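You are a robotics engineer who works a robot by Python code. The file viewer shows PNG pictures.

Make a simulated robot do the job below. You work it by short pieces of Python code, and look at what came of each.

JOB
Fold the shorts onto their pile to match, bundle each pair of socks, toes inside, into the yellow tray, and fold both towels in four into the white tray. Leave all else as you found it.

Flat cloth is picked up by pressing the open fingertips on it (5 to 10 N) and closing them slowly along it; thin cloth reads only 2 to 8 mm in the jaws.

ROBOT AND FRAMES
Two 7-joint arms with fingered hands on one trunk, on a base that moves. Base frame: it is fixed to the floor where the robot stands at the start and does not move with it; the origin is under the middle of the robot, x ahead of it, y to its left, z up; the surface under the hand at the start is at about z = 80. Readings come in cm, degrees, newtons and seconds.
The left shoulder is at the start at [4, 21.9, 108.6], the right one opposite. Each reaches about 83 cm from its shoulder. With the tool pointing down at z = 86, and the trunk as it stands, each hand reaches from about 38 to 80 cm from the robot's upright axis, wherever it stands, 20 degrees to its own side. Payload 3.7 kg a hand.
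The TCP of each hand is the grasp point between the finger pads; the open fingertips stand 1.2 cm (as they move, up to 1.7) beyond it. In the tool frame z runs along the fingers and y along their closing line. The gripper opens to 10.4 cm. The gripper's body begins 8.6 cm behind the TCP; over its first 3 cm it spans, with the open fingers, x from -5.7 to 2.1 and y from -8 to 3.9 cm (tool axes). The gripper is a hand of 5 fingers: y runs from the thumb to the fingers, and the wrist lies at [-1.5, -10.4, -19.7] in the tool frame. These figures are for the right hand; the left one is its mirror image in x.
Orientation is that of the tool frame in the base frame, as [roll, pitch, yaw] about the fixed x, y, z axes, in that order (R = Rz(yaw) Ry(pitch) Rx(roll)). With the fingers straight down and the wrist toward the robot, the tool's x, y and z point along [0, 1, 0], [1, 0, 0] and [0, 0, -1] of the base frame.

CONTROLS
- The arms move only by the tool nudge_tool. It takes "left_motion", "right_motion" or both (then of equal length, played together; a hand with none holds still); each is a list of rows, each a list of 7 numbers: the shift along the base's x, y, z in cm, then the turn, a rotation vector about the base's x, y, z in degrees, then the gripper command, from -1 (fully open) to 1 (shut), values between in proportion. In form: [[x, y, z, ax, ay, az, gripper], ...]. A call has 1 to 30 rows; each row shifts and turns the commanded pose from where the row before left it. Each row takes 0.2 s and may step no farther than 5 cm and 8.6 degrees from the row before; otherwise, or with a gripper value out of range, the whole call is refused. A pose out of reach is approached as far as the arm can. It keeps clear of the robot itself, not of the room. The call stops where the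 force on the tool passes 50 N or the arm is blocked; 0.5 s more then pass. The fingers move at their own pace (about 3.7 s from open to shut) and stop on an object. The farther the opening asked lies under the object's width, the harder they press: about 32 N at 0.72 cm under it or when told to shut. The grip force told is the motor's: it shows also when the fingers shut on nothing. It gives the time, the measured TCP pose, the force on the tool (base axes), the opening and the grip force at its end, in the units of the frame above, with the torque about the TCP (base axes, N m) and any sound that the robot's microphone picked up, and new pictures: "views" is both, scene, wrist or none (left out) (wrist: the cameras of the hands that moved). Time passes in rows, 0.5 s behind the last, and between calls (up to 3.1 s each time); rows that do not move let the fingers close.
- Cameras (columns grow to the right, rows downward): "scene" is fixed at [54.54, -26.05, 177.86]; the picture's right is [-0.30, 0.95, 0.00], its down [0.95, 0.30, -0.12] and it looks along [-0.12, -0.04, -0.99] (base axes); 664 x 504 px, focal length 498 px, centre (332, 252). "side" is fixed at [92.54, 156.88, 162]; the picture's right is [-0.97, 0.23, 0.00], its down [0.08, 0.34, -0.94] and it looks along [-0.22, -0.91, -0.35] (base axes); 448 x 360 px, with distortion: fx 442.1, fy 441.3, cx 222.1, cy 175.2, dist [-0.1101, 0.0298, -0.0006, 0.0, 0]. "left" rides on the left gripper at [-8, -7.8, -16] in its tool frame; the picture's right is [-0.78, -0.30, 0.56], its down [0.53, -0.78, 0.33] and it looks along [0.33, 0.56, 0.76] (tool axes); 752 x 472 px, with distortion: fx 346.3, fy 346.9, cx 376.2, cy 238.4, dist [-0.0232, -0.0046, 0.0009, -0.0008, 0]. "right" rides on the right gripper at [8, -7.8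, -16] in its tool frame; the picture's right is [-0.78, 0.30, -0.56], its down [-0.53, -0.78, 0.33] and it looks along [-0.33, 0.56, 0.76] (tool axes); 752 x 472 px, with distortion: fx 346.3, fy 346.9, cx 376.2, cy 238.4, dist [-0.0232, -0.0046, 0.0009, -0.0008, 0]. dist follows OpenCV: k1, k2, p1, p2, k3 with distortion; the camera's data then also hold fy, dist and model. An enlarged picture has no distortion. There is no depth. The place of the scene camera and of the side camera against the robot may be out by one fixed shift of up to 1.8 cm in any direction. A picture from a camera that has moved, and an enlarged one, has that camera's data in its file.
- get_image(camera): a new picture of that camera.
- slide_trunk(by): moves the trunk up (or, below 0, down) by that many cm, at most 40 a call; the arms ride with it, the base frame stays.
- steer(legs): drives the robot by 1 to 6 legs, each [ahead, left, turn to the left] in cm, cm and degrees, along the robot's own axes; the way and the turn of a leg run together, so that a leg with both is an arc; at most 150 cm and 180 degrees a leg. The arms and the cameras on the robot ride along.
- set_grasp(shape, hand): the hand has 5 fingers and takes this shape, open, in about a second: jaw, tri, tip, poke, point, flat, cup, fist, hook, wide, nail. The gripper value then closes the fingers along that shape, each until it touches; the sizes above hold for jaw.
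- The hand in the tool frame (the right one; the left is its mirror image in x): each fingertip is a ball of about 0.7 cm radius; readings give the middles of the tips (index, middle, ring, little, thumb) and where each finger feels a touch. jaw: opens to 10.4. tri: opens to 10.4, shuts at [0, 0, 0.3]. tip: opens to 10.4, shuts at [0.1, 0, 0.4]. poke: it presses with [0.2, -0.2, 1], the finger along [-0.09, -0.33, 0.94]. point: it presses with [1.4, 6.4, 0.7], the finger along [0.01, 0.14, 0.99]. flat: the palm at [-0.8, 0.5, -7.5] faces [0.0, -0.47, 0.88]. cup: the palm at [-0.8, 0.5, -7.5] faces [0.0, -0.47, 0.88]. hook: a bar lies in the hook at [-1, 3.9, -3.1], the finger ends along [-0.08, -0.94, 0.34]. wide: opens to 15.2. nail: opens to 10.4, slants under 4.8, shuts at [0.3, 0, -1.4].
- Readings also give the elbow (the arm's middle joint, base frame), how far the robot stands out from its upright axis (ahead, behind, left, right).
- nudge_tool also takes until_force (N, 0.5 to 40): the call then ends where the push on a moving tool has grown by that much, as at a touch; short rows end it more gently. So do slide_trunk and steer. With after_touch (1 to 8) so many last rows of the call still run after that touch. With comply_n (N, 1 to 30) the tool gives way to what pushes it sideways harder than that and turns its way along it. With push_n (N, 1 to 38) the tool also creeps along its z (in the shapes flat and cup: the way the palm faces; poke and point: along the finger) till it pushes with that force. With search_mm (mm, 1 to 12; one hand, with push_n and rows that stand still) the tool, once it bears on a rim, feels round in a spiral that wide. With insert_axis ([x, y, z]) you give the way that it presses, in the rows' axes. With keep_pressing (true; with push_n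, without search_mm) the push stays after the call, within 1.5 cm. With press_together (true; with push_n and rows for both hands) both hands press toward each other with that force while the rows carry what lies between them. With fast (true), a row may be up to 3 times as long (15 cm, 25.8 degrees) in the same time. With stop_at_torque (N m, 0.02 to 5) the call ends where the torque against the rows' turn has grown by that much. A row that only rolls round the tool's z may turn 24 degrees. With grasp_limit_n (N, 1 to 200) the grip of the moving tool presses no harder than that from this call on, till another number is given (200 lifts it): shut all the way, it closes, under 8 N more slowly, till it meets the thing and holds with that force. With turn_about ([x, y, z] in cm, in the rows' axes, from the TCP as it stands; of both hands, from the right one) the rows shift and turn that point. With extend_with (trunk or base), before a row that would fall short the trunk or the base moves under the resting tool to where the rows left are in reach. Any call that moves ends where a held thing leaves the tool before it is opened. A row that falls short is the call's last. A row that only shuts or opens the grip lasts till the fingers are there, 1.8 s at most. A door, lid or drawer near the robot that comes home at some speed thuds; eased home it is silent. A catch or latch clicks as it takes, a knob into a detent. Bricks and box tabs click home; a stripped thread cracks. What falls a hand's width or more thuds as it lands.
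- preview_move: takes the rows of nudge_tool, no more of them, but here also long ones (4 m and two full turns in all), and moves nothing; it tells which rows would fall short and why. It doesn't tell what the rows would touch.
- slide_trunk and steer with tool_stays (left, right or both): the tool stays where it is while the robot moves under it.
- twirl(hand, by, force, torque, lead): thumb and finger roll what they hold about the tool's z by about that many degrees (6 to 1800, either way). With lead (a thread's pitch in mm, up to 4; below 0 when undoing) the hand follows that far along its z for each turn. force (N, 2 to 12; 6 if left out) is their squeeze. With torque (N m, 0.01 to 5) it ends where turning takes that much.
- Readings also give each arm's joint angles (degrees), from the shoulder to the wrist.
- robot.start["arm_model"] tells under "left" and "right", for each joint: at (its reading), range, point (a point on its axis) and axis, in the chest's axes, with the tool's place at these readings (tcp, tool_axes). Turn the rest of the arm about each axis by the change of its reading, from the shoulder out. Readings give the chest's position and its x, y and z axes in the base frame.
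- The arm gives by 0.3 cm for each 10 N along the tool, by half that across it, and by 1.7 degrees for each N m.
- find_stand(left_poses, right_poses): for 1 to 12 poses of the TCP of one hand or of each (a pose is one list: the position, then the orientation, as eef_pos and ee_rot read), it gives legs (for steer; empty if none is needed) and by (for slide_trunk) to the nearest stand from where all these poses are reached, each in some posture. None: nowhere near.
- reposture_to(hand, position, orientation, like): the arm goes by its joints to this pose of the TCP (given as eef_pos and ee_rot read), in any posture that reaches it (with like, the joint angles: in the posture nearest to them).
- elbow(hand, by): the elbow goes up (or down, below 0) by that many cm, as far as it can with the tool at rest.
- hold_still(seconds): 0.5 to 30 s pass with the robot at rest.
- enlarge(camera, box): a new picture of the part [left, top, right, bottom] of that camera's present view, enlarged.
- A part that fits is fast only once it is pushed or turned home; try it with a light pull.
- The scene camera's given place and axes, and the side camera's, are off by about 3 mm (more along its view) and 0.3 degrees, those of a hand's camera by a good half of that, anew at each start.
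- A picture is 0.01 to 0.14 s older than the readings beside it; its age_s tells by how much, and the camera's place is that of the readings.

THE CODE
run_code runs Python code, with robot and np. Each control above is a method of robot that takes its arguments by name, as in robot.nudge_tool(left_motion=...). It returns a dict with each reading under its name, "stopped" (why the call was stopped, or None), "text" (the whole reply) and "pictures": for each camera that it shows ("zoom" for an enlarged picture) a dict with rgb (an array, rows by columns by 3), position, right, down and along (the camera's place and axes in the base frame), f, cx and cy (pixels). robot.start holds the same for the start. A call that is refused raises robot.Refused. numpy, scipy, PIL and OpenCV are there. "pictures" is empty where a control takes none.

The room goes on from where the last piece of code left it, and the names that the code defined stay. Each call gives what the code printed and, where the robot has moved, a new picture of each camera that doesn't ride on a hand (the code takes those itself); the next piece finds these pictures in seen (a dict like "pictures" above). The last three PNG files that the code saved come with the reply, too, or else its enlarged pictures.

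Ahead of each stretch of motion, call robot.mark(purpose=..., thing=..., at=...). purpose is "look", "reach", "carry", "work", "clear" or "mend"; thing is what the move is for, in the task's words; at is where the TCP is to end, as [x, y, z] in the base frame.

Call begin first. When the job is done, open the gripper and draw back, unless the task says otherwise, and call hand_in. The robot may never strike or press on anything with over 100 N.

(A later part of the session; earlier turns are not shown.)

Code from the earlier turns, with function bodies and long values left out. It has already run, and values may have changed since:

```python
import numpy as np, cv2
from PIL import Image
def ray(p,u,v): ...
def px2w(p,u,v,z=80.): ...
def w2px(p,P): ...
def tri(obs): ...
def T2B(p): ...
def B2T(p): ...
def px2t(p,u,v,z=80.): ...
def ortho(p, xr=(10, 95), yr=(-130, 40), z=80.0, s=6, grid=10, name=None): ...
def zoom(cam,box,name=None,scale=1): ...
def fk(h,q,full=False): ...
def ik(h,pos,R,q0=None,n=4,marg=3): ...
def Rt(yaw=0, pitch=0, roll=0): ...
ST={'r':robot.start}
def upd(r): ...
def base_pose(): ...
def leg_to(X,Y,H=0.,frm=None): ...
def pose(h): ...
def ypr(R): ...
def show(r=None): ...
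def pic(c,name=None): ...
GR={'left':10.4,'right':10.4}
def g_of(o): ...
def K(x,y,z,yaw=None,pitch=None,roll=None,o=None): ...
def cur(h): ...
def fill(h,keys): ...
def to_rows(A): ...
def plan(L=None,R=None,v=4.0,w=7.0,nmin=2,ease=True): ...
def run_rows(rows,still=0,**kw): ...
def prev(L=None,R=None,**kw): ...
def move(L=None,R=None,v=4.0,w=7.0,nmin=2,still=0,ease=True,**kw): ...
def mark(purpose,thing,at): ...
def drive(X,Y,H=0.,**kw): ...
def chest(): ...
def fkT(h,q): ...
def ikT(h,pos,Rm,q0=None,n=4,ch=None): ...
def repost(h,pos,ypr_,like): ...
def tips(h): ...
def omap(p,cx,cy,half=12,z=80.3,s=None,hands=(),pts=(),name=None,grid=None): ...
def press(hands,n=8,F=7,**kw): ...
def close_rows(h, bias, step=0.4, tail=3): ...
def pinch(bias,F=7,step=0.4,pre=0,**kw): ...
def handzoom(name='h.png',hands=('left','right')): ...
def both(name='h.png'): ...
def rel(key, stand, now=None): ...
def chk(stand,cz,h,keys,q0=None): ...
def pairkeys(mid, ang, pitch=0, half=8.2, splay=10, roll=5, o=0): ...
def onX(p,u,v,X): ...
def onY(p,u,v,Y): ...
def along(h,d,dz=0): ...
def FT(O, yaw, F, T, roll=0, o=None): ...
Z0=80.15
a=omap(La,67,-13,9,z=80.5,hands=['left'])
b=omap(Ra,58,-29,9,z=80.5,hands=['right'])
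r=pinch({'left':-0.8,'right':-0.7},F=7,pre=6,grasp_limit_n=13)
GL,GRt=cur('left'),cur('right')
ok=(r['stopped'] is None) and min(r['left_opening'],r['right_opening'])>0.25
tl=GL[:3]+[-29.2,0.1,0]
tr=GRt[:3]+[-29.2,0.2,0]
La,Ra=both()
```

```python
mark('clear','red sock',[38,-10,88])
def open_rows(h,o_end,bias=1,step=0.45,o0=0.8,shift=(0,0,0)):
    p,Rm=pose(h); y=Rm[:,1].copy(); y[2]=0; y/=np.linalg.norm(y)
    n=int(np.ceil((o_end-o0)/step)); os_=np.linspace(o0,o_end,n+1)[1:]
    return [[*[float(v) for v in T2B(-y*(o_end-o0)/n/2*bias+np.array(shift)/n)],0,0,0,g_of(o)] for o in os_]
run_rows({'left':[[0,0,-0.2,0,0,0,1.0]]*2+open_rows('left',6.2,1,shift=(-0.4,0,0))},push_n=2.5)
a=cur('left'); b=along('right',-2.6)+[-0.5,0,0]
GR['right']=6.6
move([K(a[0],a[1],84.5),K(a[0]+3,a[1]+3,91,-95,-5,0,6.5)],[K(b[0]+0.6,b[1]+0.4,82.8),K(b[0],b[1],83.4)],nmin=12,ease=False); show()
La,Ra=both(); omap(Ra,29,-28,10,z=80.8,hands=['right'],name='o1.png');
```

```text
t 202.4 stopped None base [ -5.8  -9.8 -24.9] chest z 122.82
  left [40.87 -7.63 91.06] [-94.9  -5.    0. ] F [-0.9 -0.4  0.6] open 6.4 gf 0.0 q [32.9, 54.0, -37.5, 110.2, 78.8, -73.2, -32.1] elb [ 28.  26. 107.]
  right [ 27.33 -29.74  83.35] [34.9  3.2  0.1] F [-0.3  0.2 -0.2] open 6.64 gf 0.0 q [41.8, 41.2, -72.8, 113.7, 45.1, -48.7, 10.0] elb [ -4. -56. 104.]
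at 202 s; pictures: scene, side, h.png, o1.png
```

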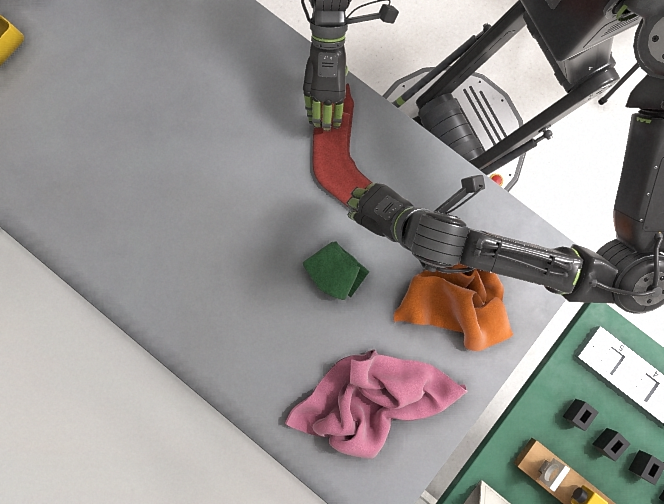

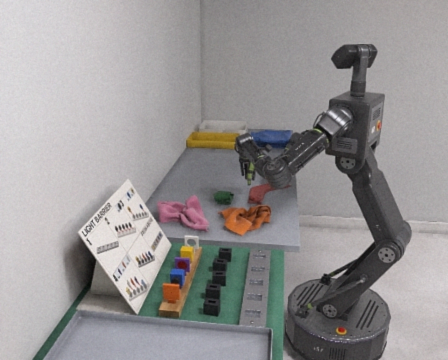

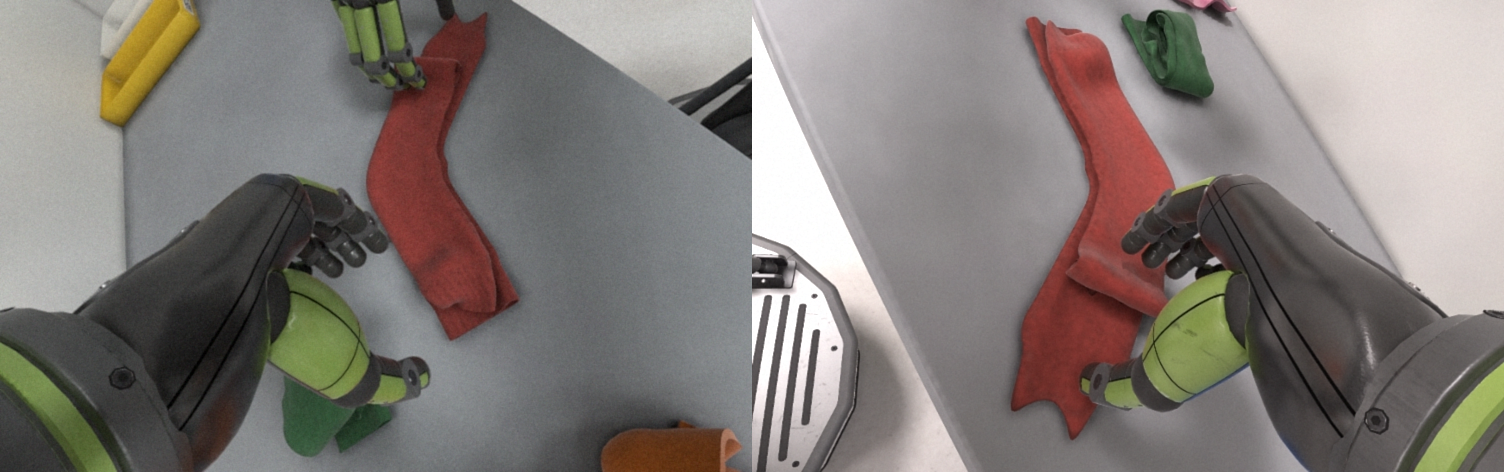

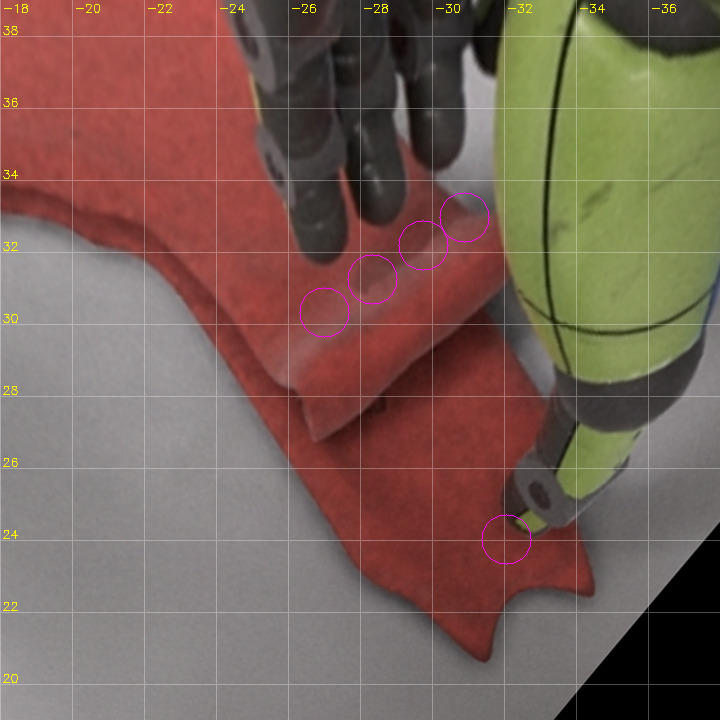

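```python
mark('reach','red socks',[29.5,-28.2,81.2])
move(None,[K(27.7,-29.4,82.6,35,4,0)],nmin=2)
r=pinch({'right':-0.6},F=6,pre=6,grasp_limit_n=14); show(); print(r['right_fingertips'])
zoom('right',[200,170,520,440],'z1.png',1.3); zoom('left',[330,0,600,260],'z2.png',1.3)
ks=[K(30.3,-27.6,85,38,-6,0),K(34,-24.6,88.3,50,-18,0),K(37.2,-20.8,87,62,-27,0),K(38.3,-17.6,84.5,70,-30,0)]
prev(None,ks,v=1.4,w=5)
```

```text
t 213.9 stopped None base [ -5.8  -9.8 -24.9] chest z 122.81
  left [40.83 -7.65 91.06] [-94.9  -5.    0. ] F [-1.  -0.4  0.6] open 6.4 gf 0.0 q [33.0, 53.9, -37.6, 110.1, 78.8, -73.3, -32.1] elb [ 28.  26. 107.]
  right [ 29.38 -28.26  81.22] [35.1  4.1 -0.4] F [-0.7  0.2  6. ] open 0.0 gf 14.2 q [40.7, 36.3, -73.5, 107.6, 42.5, -46.5, 9.0] elb [ -3. -54. 103.]
[[0.79, 0.43, 0.5], [-1.09, 0.47, 0.45], [-2.79, 0.04, 0.04], [-4.37, 0.17, -1.18], [-0.04, -1.09, 0.39]]
15 rows: every row is in reach
right fingertips at the last pose, as now bent (base frame): [[28.7, -29.5, 83.5], [30.3, -30.7, 83.6], [31.4, -32.0, 84.2], [33.1, -32.4, 85.1], [28.6, -31.1, 84.4]]
at 214 s; pictures: scene, side, z1.png, z2.png
```

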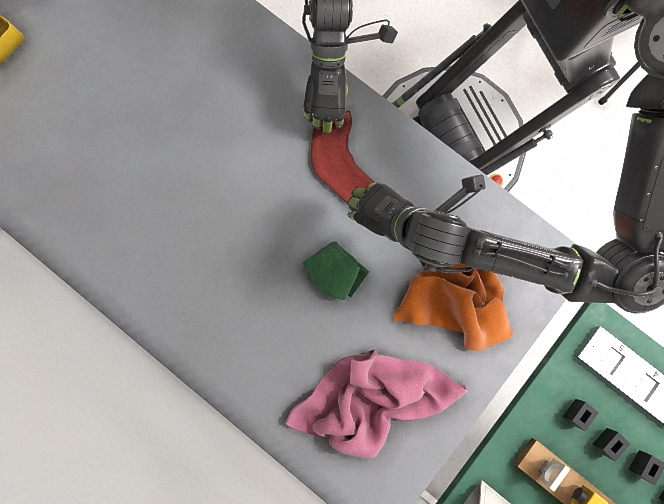

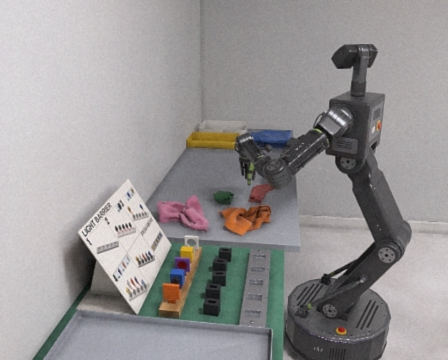

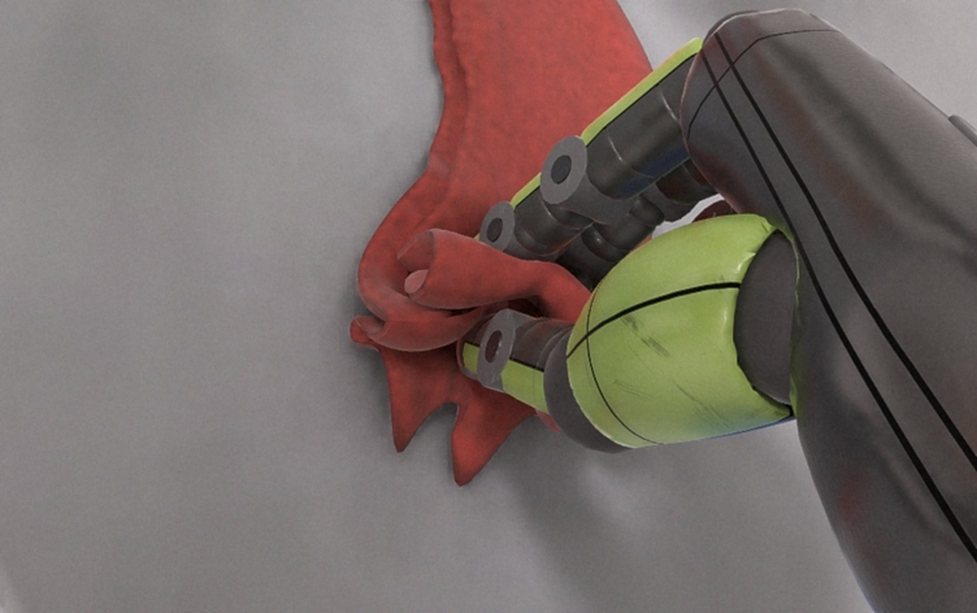

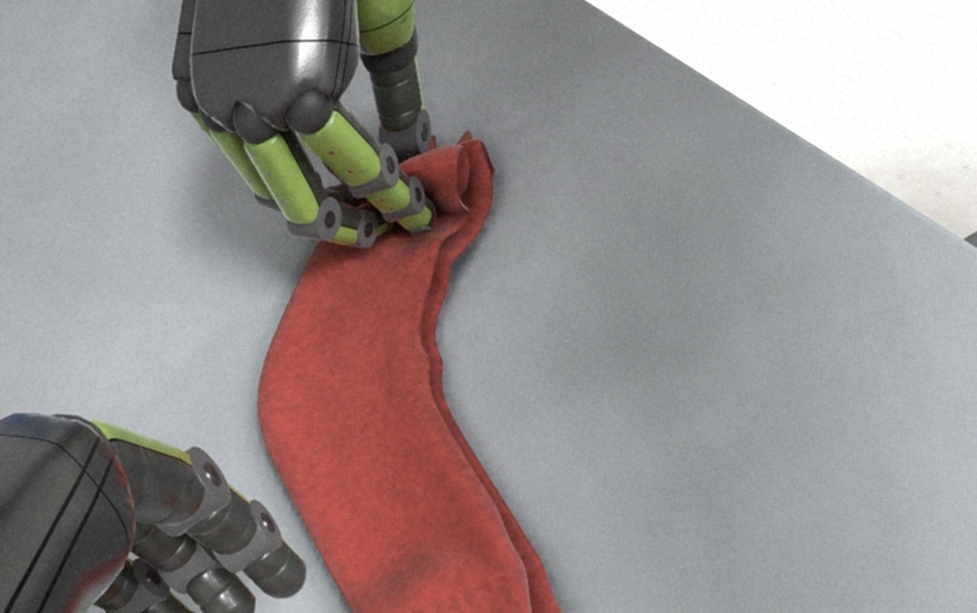

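```python
mark('work','red socks',[38.3,-17.6,84.5])
move([K(42,-3,93),K(43,1,94)],ks[:2],v=2.0,w=5); show(); print(ST['r']['right_fingertips'])
zoom('right',[150,100,520,440],'z1.png',1.3); zoom('left',[350,0,620,260],'z2.png',1.3);
```

```text
t 215.8 stopped None base [ -5.8  -9.8 -24.9] chest z 122.82
  left [43.04  0.94 93.92] [-94.9  -5.    0. ] F [-0.9 -0.5  0.6] open 6.4 gf 0.1 q [27.1, 67.9, -29.2, 108.8, 92.9, -72.2, -43.9] elb [ 26.  32. 112.]
  right [ 33.88 -24.58  87.95] [ 49.7 -18.2   0.2] F [-0.1 -0.  -0.3] open 0.0 gf 14.3 q [61.7, 14.9, -77.0, 90.9, 63.8, -76.0, -3.1] elb [ 11. -49. 109.]
[[0.79, 0.43, 0.5], [-1.09, 0.47, 0.45], [-2.79, 0.04, 0.04], [-4.37, 0.17, -1.18], [-0.04, -1.09, 0.39]]
at 216 s; pictures: scene, side, z1.png, z2.png
```

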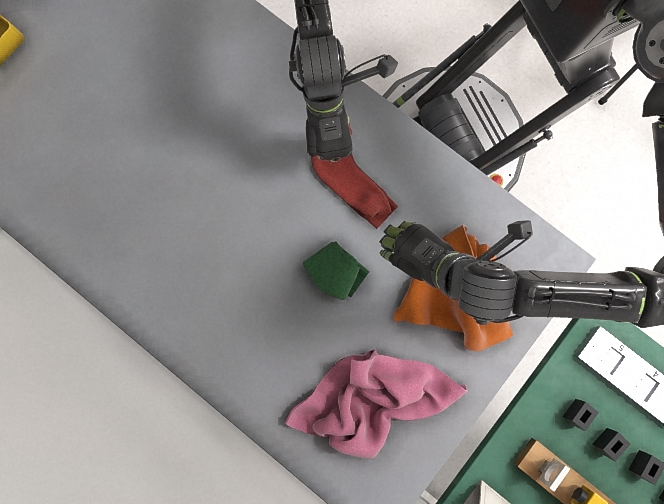

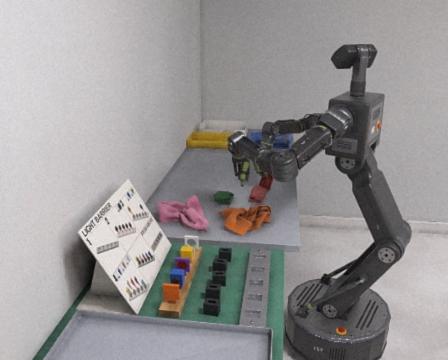

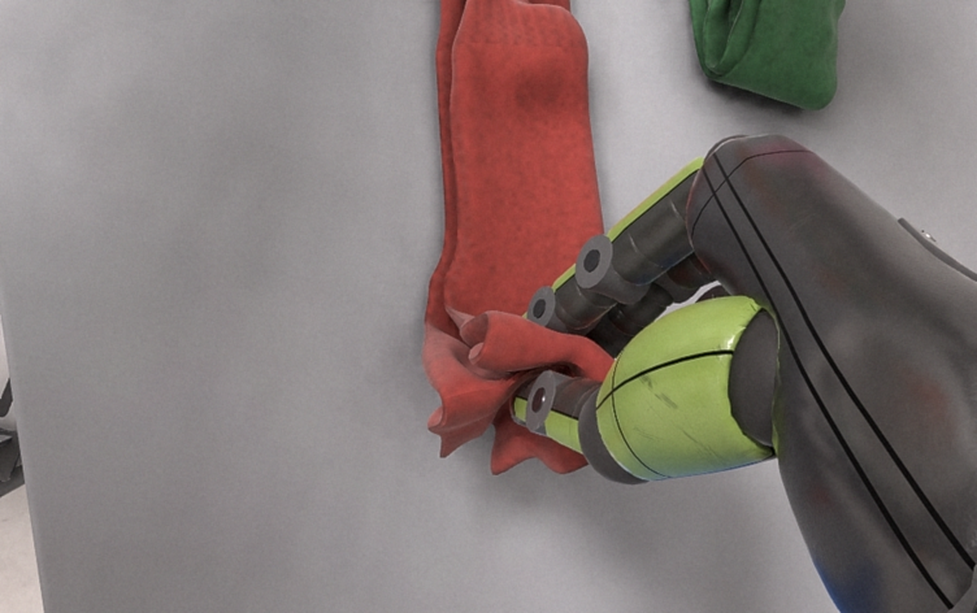

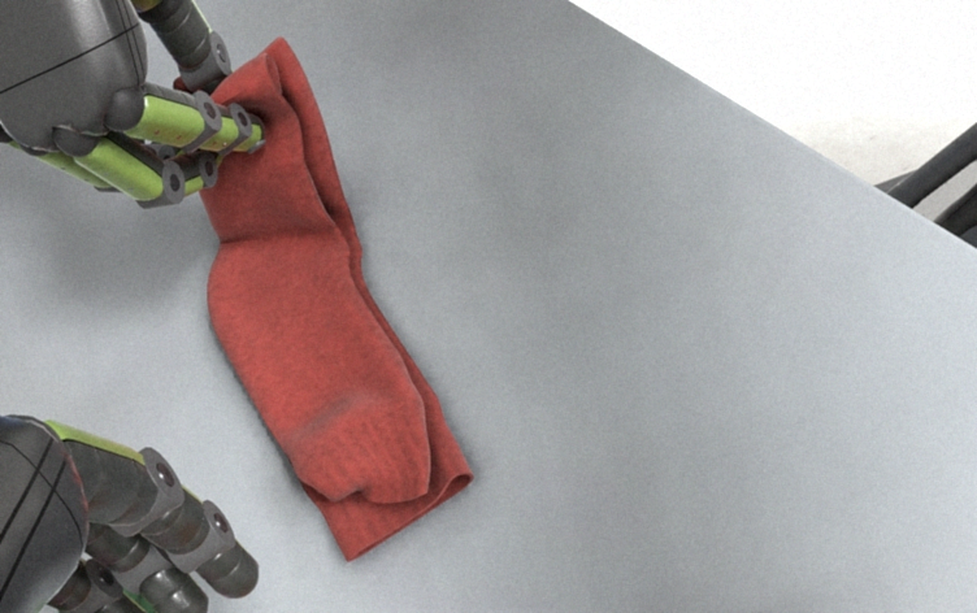

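```python
move(None,[K(36.8,-21.3,87,62,-27,0),K(37.8,-18.4,84.3,70,-32,0)],v=1.3,w=5); show()
zoom('left',[350,0,620,260],'z2.png',1.3)
mark('clear','red socks',[36,-36,94])
GR['right']=3.8
a=along('right',1.0,0.1)
move(None,[K(*a,70,-28,0)],nmin=7,ease=False)
move(None,[K(a[0]+0.7,a[1]+2,88,68,-22,0),K(38,-24,93,55,-10,0),K(37,-40,95,35,0,0,6)],v=3); show()
Zk=zoom('scene',[280,110,430,260]); omap(Zk,37,-16,12,z=81.5,name='o1.png')
zoom('right',[0,0,420,330],'z1.png',1.3);
```

```text
t 217.9 stopped None base [ -5.8  -9.8 -24.9] chest z 122.8
  left [43.03  0.92 93.92] [-94.9  -5.    0. ] F [-1.  -0.6  0.7] open 6.4 gf 0.1 q [27.3, 67.8, -29.2, 109.0, 92.7, -72.3, -43.7] elb [ 26.  32. 112.]
  right [ 37.84 -18.45  84.33] [ 70.1 -32.   -0.1] F [-0.3  0.3  0.1] open 0.0 gf 13.7 q [67.6, -9.7, -88.8, 59.0, 70.4, -78.3, -25.6] elb [ 18. -37. 111.]
t 222.5 stopped None base [ -5.8  -9.8 -24.9] chest z 122.78
  left [43.03  0.91 93.92] [-94.9  -5.    0. ] F [-0.9 -0.5  1. ] open 6.4 gf 0.1 q [27.1, 67.9, -29.1, 108.7, 93.0, -72.2, -44.1] elb [ 26.  32. 112.]
  right [ 37.03 -40.12  95.12] [35.   0.3  0.3] F [-0.3  0.3  0. ] open 5.94 gf 0.1 q [64.0, 39.6, -67.6, 94.8, 77.7, -59.6, -11.3] elb [  2. -58. 112.]
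at 223 s; pictures: scene, side, z2.png, o1.png, z1.png
```

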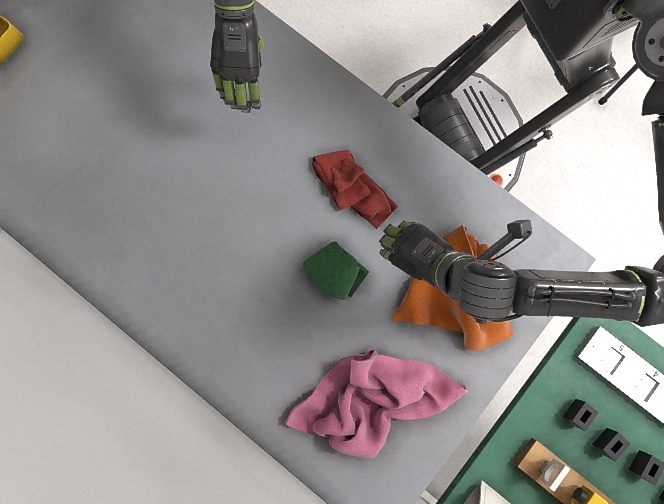

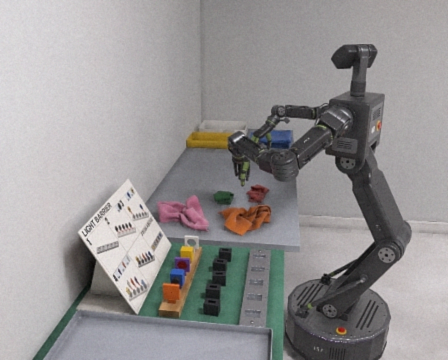

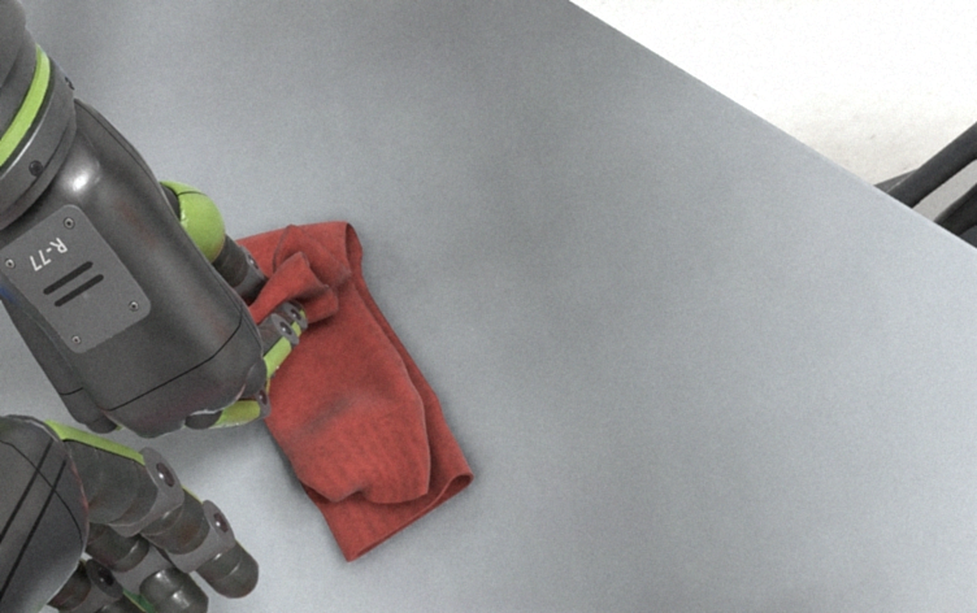

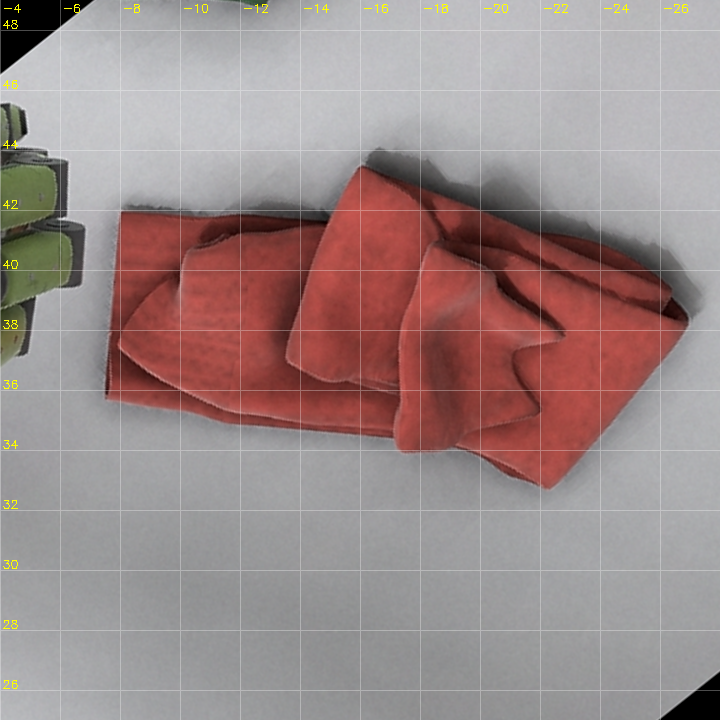

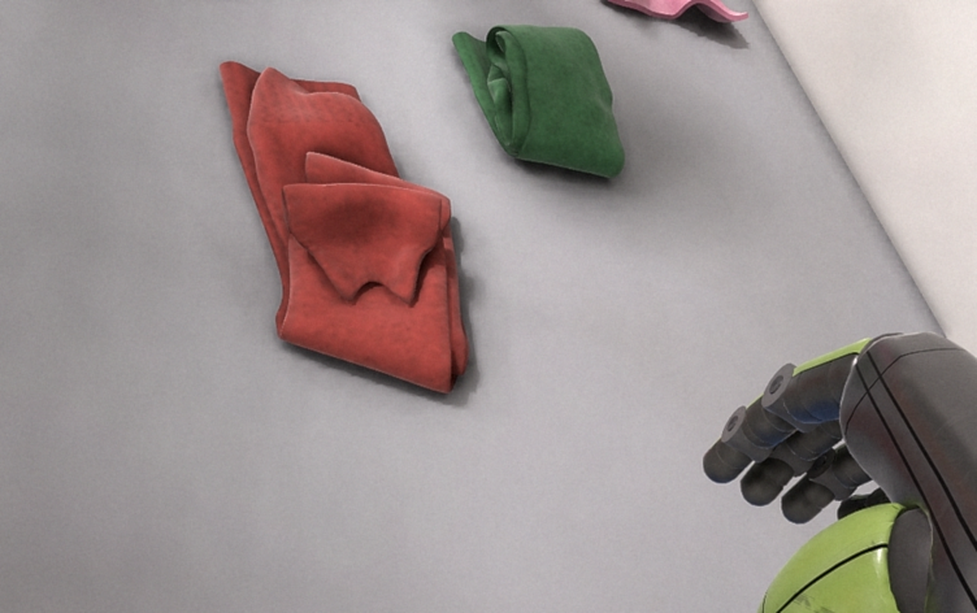

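```python
O=(34.7,-23.6); yw=-118
k_app=FT(O,yw,(-4.6,Z0+5.0),(2.2,Z0+6.6)); k_dn=FT(O,yw,(-4.4,Z0+1.2),(2.3,Z0+2.5)); k_st=FT(O,yw,(-1.9,Z0+0.9),(5.0,Z0+2.1))
mark('reach','red socks',k_st[:3])
move([K(39,-14,91,-108,-9,0,5.8),k_app,k_dn],None,v=3)
move([k_st],None,v=0.7,ease=False); show()
zoom('left',[200,120,560,440],'z2.png',1.3); zoom('side',[235,168,285,208],'z1.png',2.2);
```

```text
t 226.5 stopped None base [ -5.8  -9.8 -24.9] chest z 122.81
  left [ 35.44 -22.3   81.98] [-117.5   -9.6    0.3] F [-1.4 -0.5  0.9] open 5.54 gf 0.0 q [41.2, 25.9, -56.3, 91.3, 65.8, -75.9, -44.4] elb [ 31.  11. 102.]
  right [ 37.02 -40.14  95.08] [35.   0.3  0.3] F [-0.4  0.3  0.2] open 5.94 gf 0.0 q [64.0, 39.6, -67.7, 94.9, 77.5, -59.7, -11.1] elb [  2. -58. 112.]
at 227 s; pictures: scene, side, z2.png, z1.png
```

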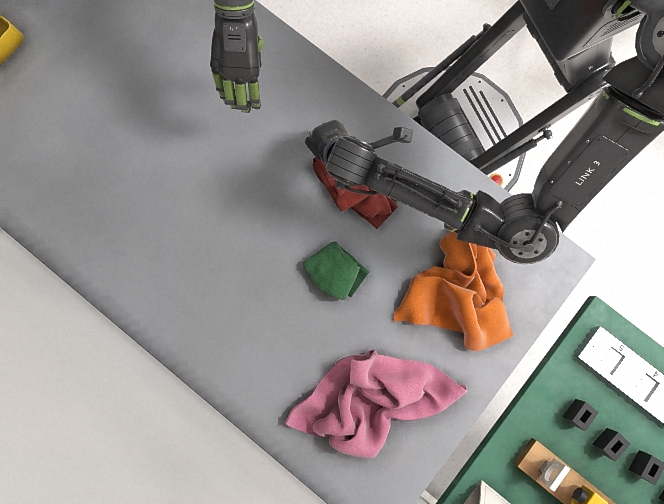

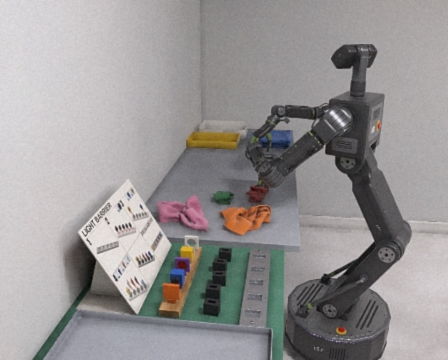

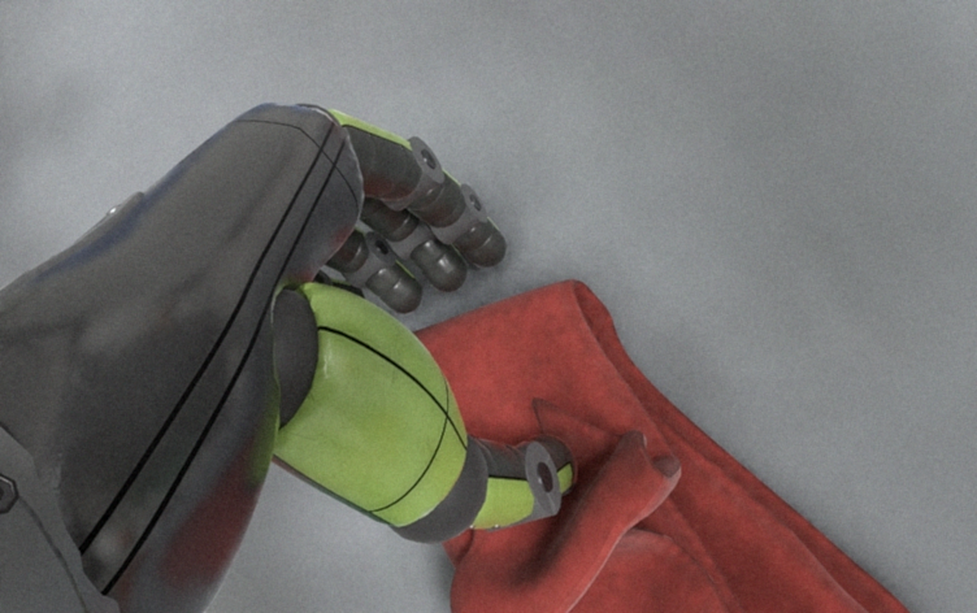

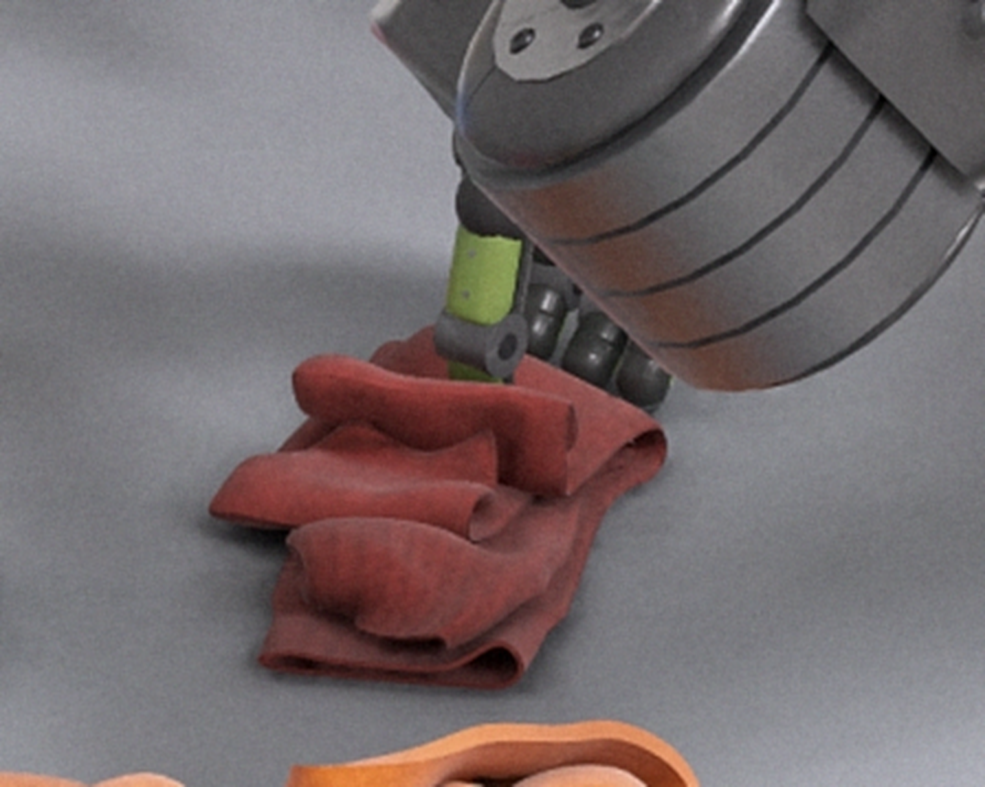

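```python
ks=[FT(O,yw,(-1.4,Z0+0.75),(5.0,Z0+1.55)),FT(O,yw,(0.8,Z0+0.75),(5.0,Z0+1.55)),FT(O,yw,(2.9,Z0+0.9),(4.9,Z0+2.2))]
mark('work','red socks',ks[-1][:3])
move(ks,None,v=0.3,w=2.0,ease=False,grasp_limit_n=12)
r=run_rows({'left':[[0,0,0,0,0,0,1.0]]},grasp_limit_n=12); show(); print(r['left_fingertips'])
zoom('left',[200,120,560,440],'z2.png',1.3); zoom('side',[235,168,285,208],'z1.png',2.2);
```

```text
t 231.9 stopped None base [ -5.8  -9.8 -24.9] chest z 122.81
  left [ 36.44 -20.19  81.88] [-118.3  -33.    -0.2] F [-1.3 -0.3  1.4] open 0.69 gf 11.7 q [48.8, 19.2, -66.8, 88.0, 53.4, -91.0, -34.1] elb [ 32.   6. 103.]
  right [ 37.02 -40.18  95.08] [35.   0.3  0.3] F [-0.3  0.4  0. ] open 5.94 gf 0.0 q [64.0, 39.6, -67.7, 94.9, 77.5, -59.7, -11.1] elb [  2. -58. 112.]
[[-0.57, 1.01, 0.36], [1.13, 1.02, 0.34], [2.79, 0.61, 0.05], [4.16, 0.68, -1.23], [-0.09, -0.9, 0.29]]
at 232 s; pictures: scene, side, z2.png, z1.png
```

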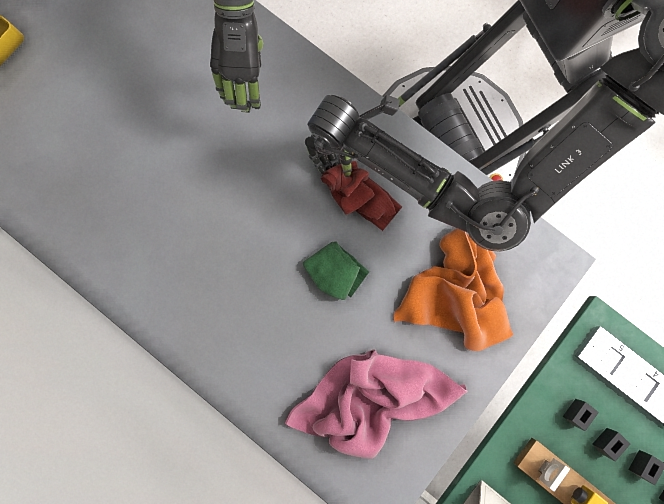

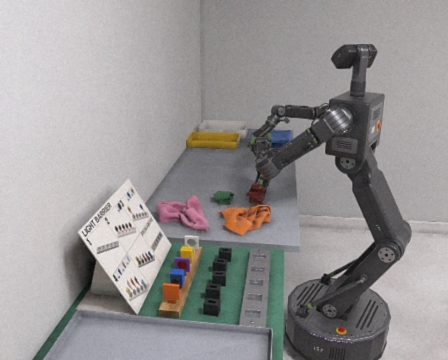

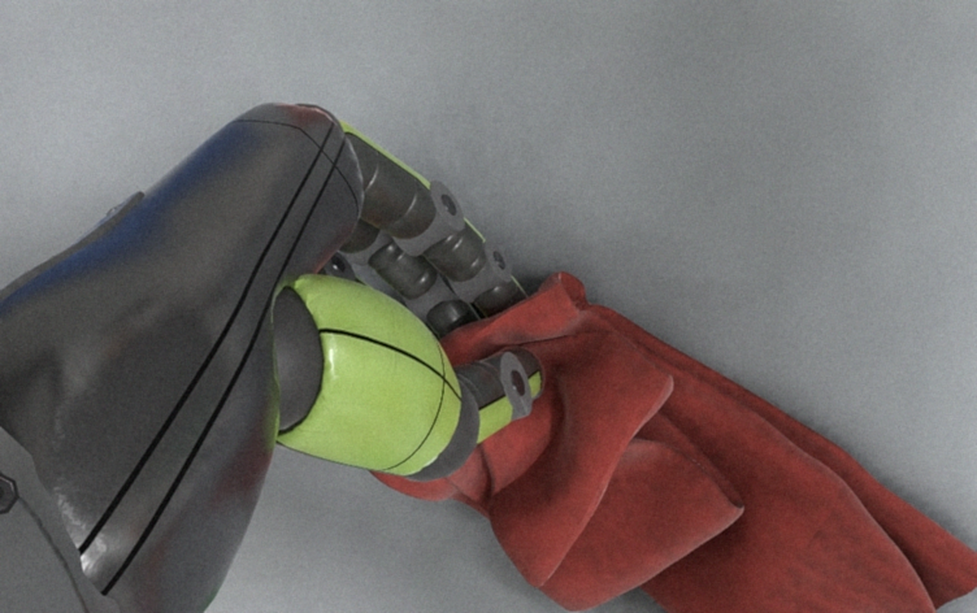

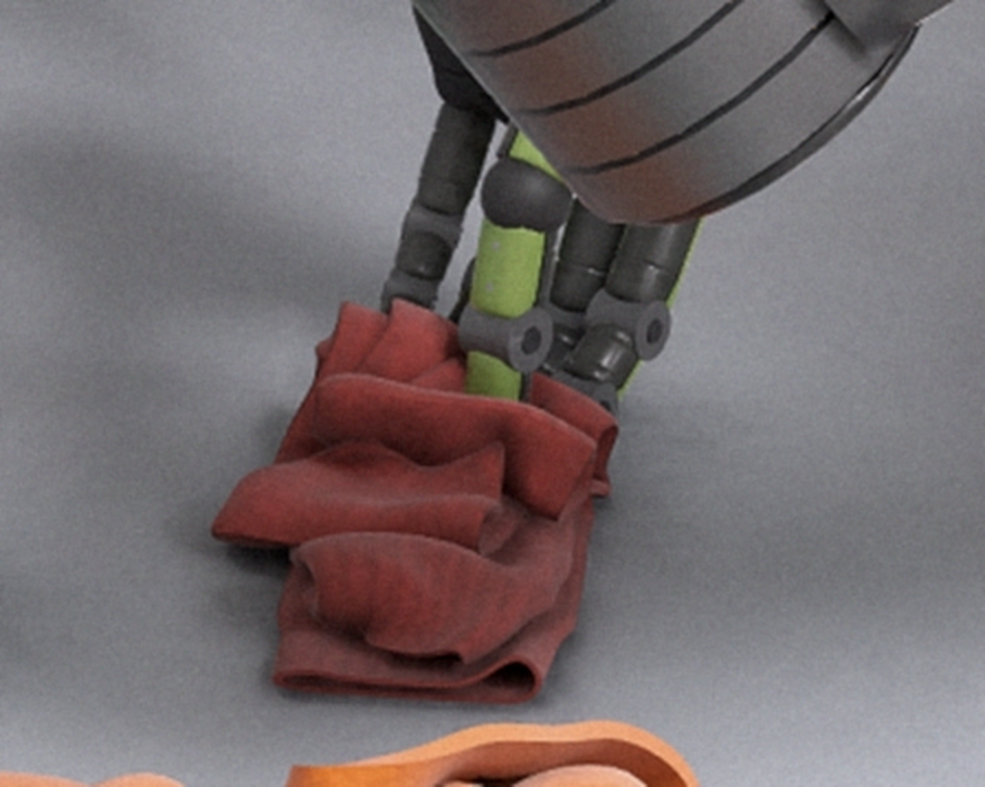

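```python
ks=[K(36.8,-19.4,84.6,-114,-15,0),K(38.0,-15,87.6,-104,14,0),K(38.9,-9.3,85.4,-94,42,0)]
mark('work','red socks',ks[-1][:3])
move(ks,None,v=1,w=6); show()
zoom('left',[250,150,650,472],'z2.png',1.3); zoom('right',[50,0,250,170],'z1.png',1.3); zoom('scene',[310,150,420,260],'z3.png',1.5);
```

```text
t 236.2 stopped None base [ -5.8  -9.8 -24.9] chest z 122.77
  left [38.96 -9.3  85.44] [-93.6  41.8  -0.3] F [-1.1  0.1  0.8] open 0.62 gf 12.4 q [-1.0, 41.9, -11.9, 91.0, 122.9, -58.4, -92.7] elb [17. 27. 99.]
  right [ 37.05 -40.08  95.09] [35.   0.2  0.3] F [-0.3  0.2  0. ] open 5.94 gf 0.1 q [64.1, 39.4, -67.7, 94.6, 77.6, -59.7, -11.2] elb [  2. -58. 112.]
at 236 s; pictures: scene, side, z2.png, z1.png, z3.png
```

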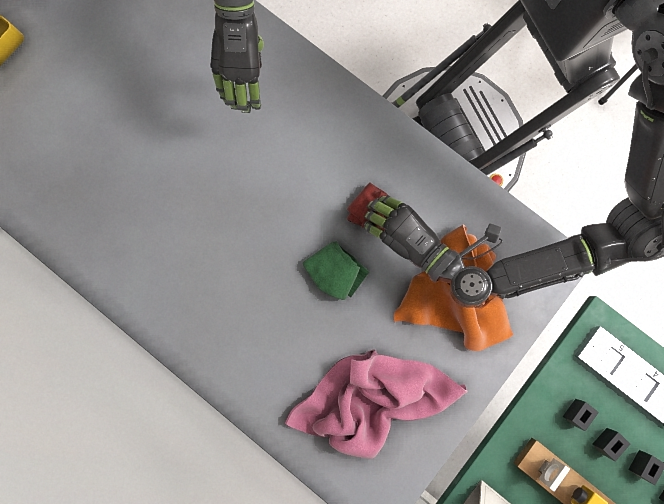

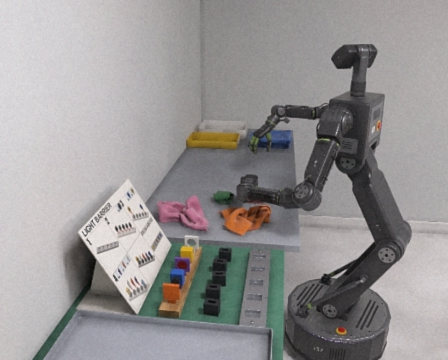

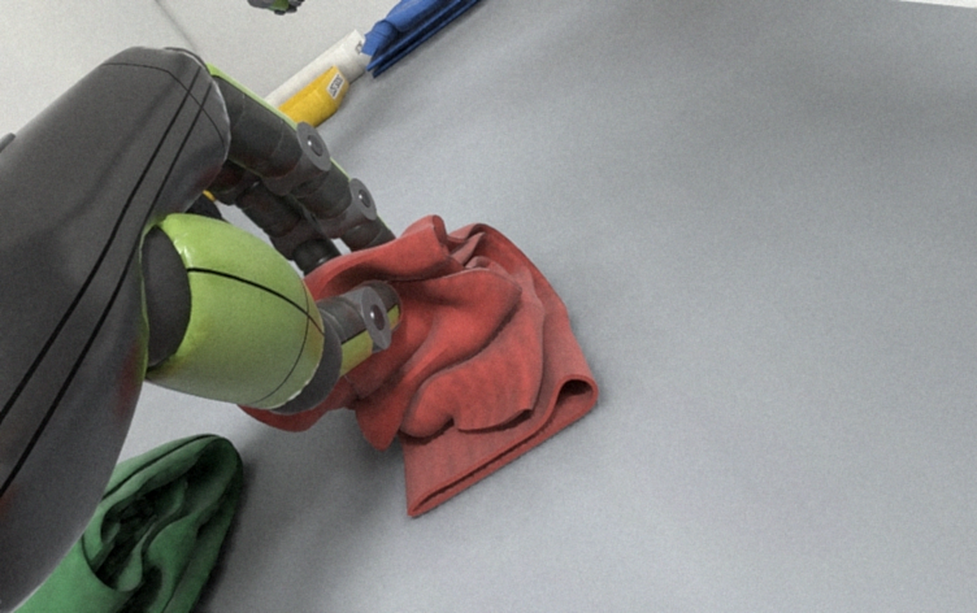

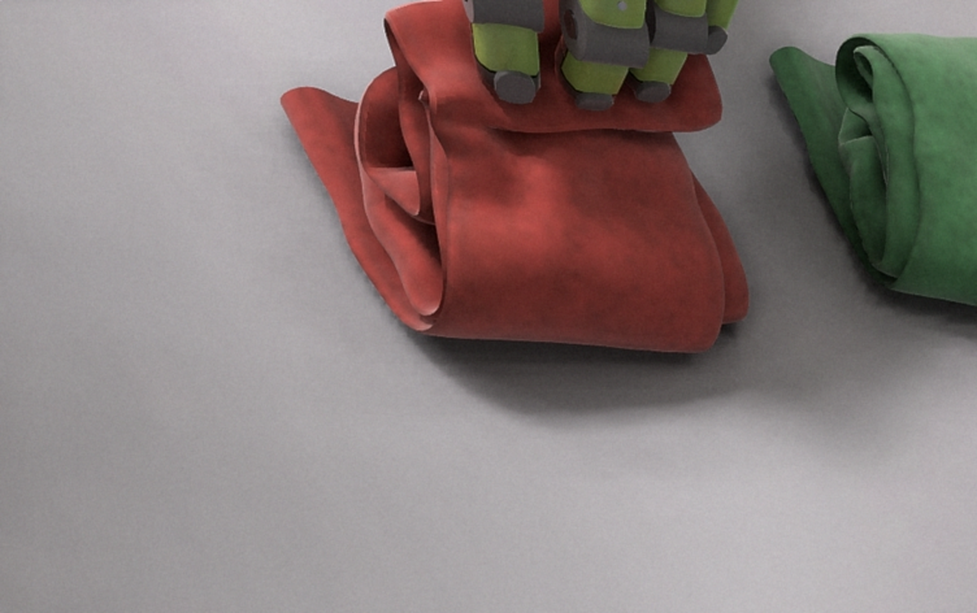

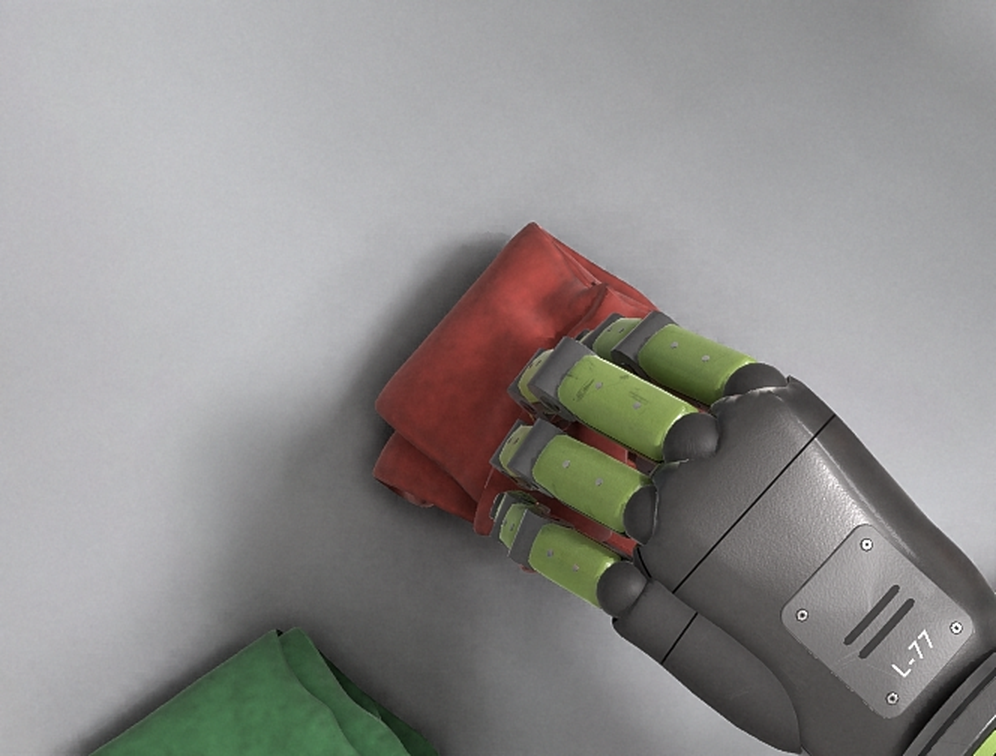

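```python
move([K(38.8,-7.8,84.7,-94,42,0)],None,nmin=3)
mark('clear','red socks',[50,-2,94])
GR['left']=3.0
move([K(38.8,-7.6,85.0,-94,36,0)],None,nmin=5,ease=False)
move([K(39,-4.6,86.5,-94,33,0,4),K(41,-2.5,91,-92,20,0,5.5),K(52,-3,94,-90,3,0,8)],None,v=2.2); show()
zoom('left',[400,100,752,420],'z2.png',1.3); zoom('side',[235,172,285,212],'z1.png',2.2)
Zk=zoom('scene',[290,150,440,310]); omap(Zk,45,-10,14,z=82.5,name='o1.png');
```

```text
t 241.3 stopped None base [ -5.8  -9.8 -24.9] chest z 122.84
  left [52.06 -2.88 94.07] [-90.4   3.    0. ] F [-1.1 -0.5  0.8] open 7.7 gf 0.0 q [38.4, 54.0, -30.0, 86.4, 92.2, -75.5, -52.1] elb [ 30.  26. 109.]
  right [ 37.03 -40.05  95.11] [35.   0.2  0.2] F [-0.5  0.4  0.1] open 5.94 gf 0.0 q [64.0, 39.6, -67.7, 94.9, 77.5, -59.6, -11.1] elb [  2. -58. 112.]
at 241 s; pictures: scene, side, z2.png, z1.png, o1.png
```

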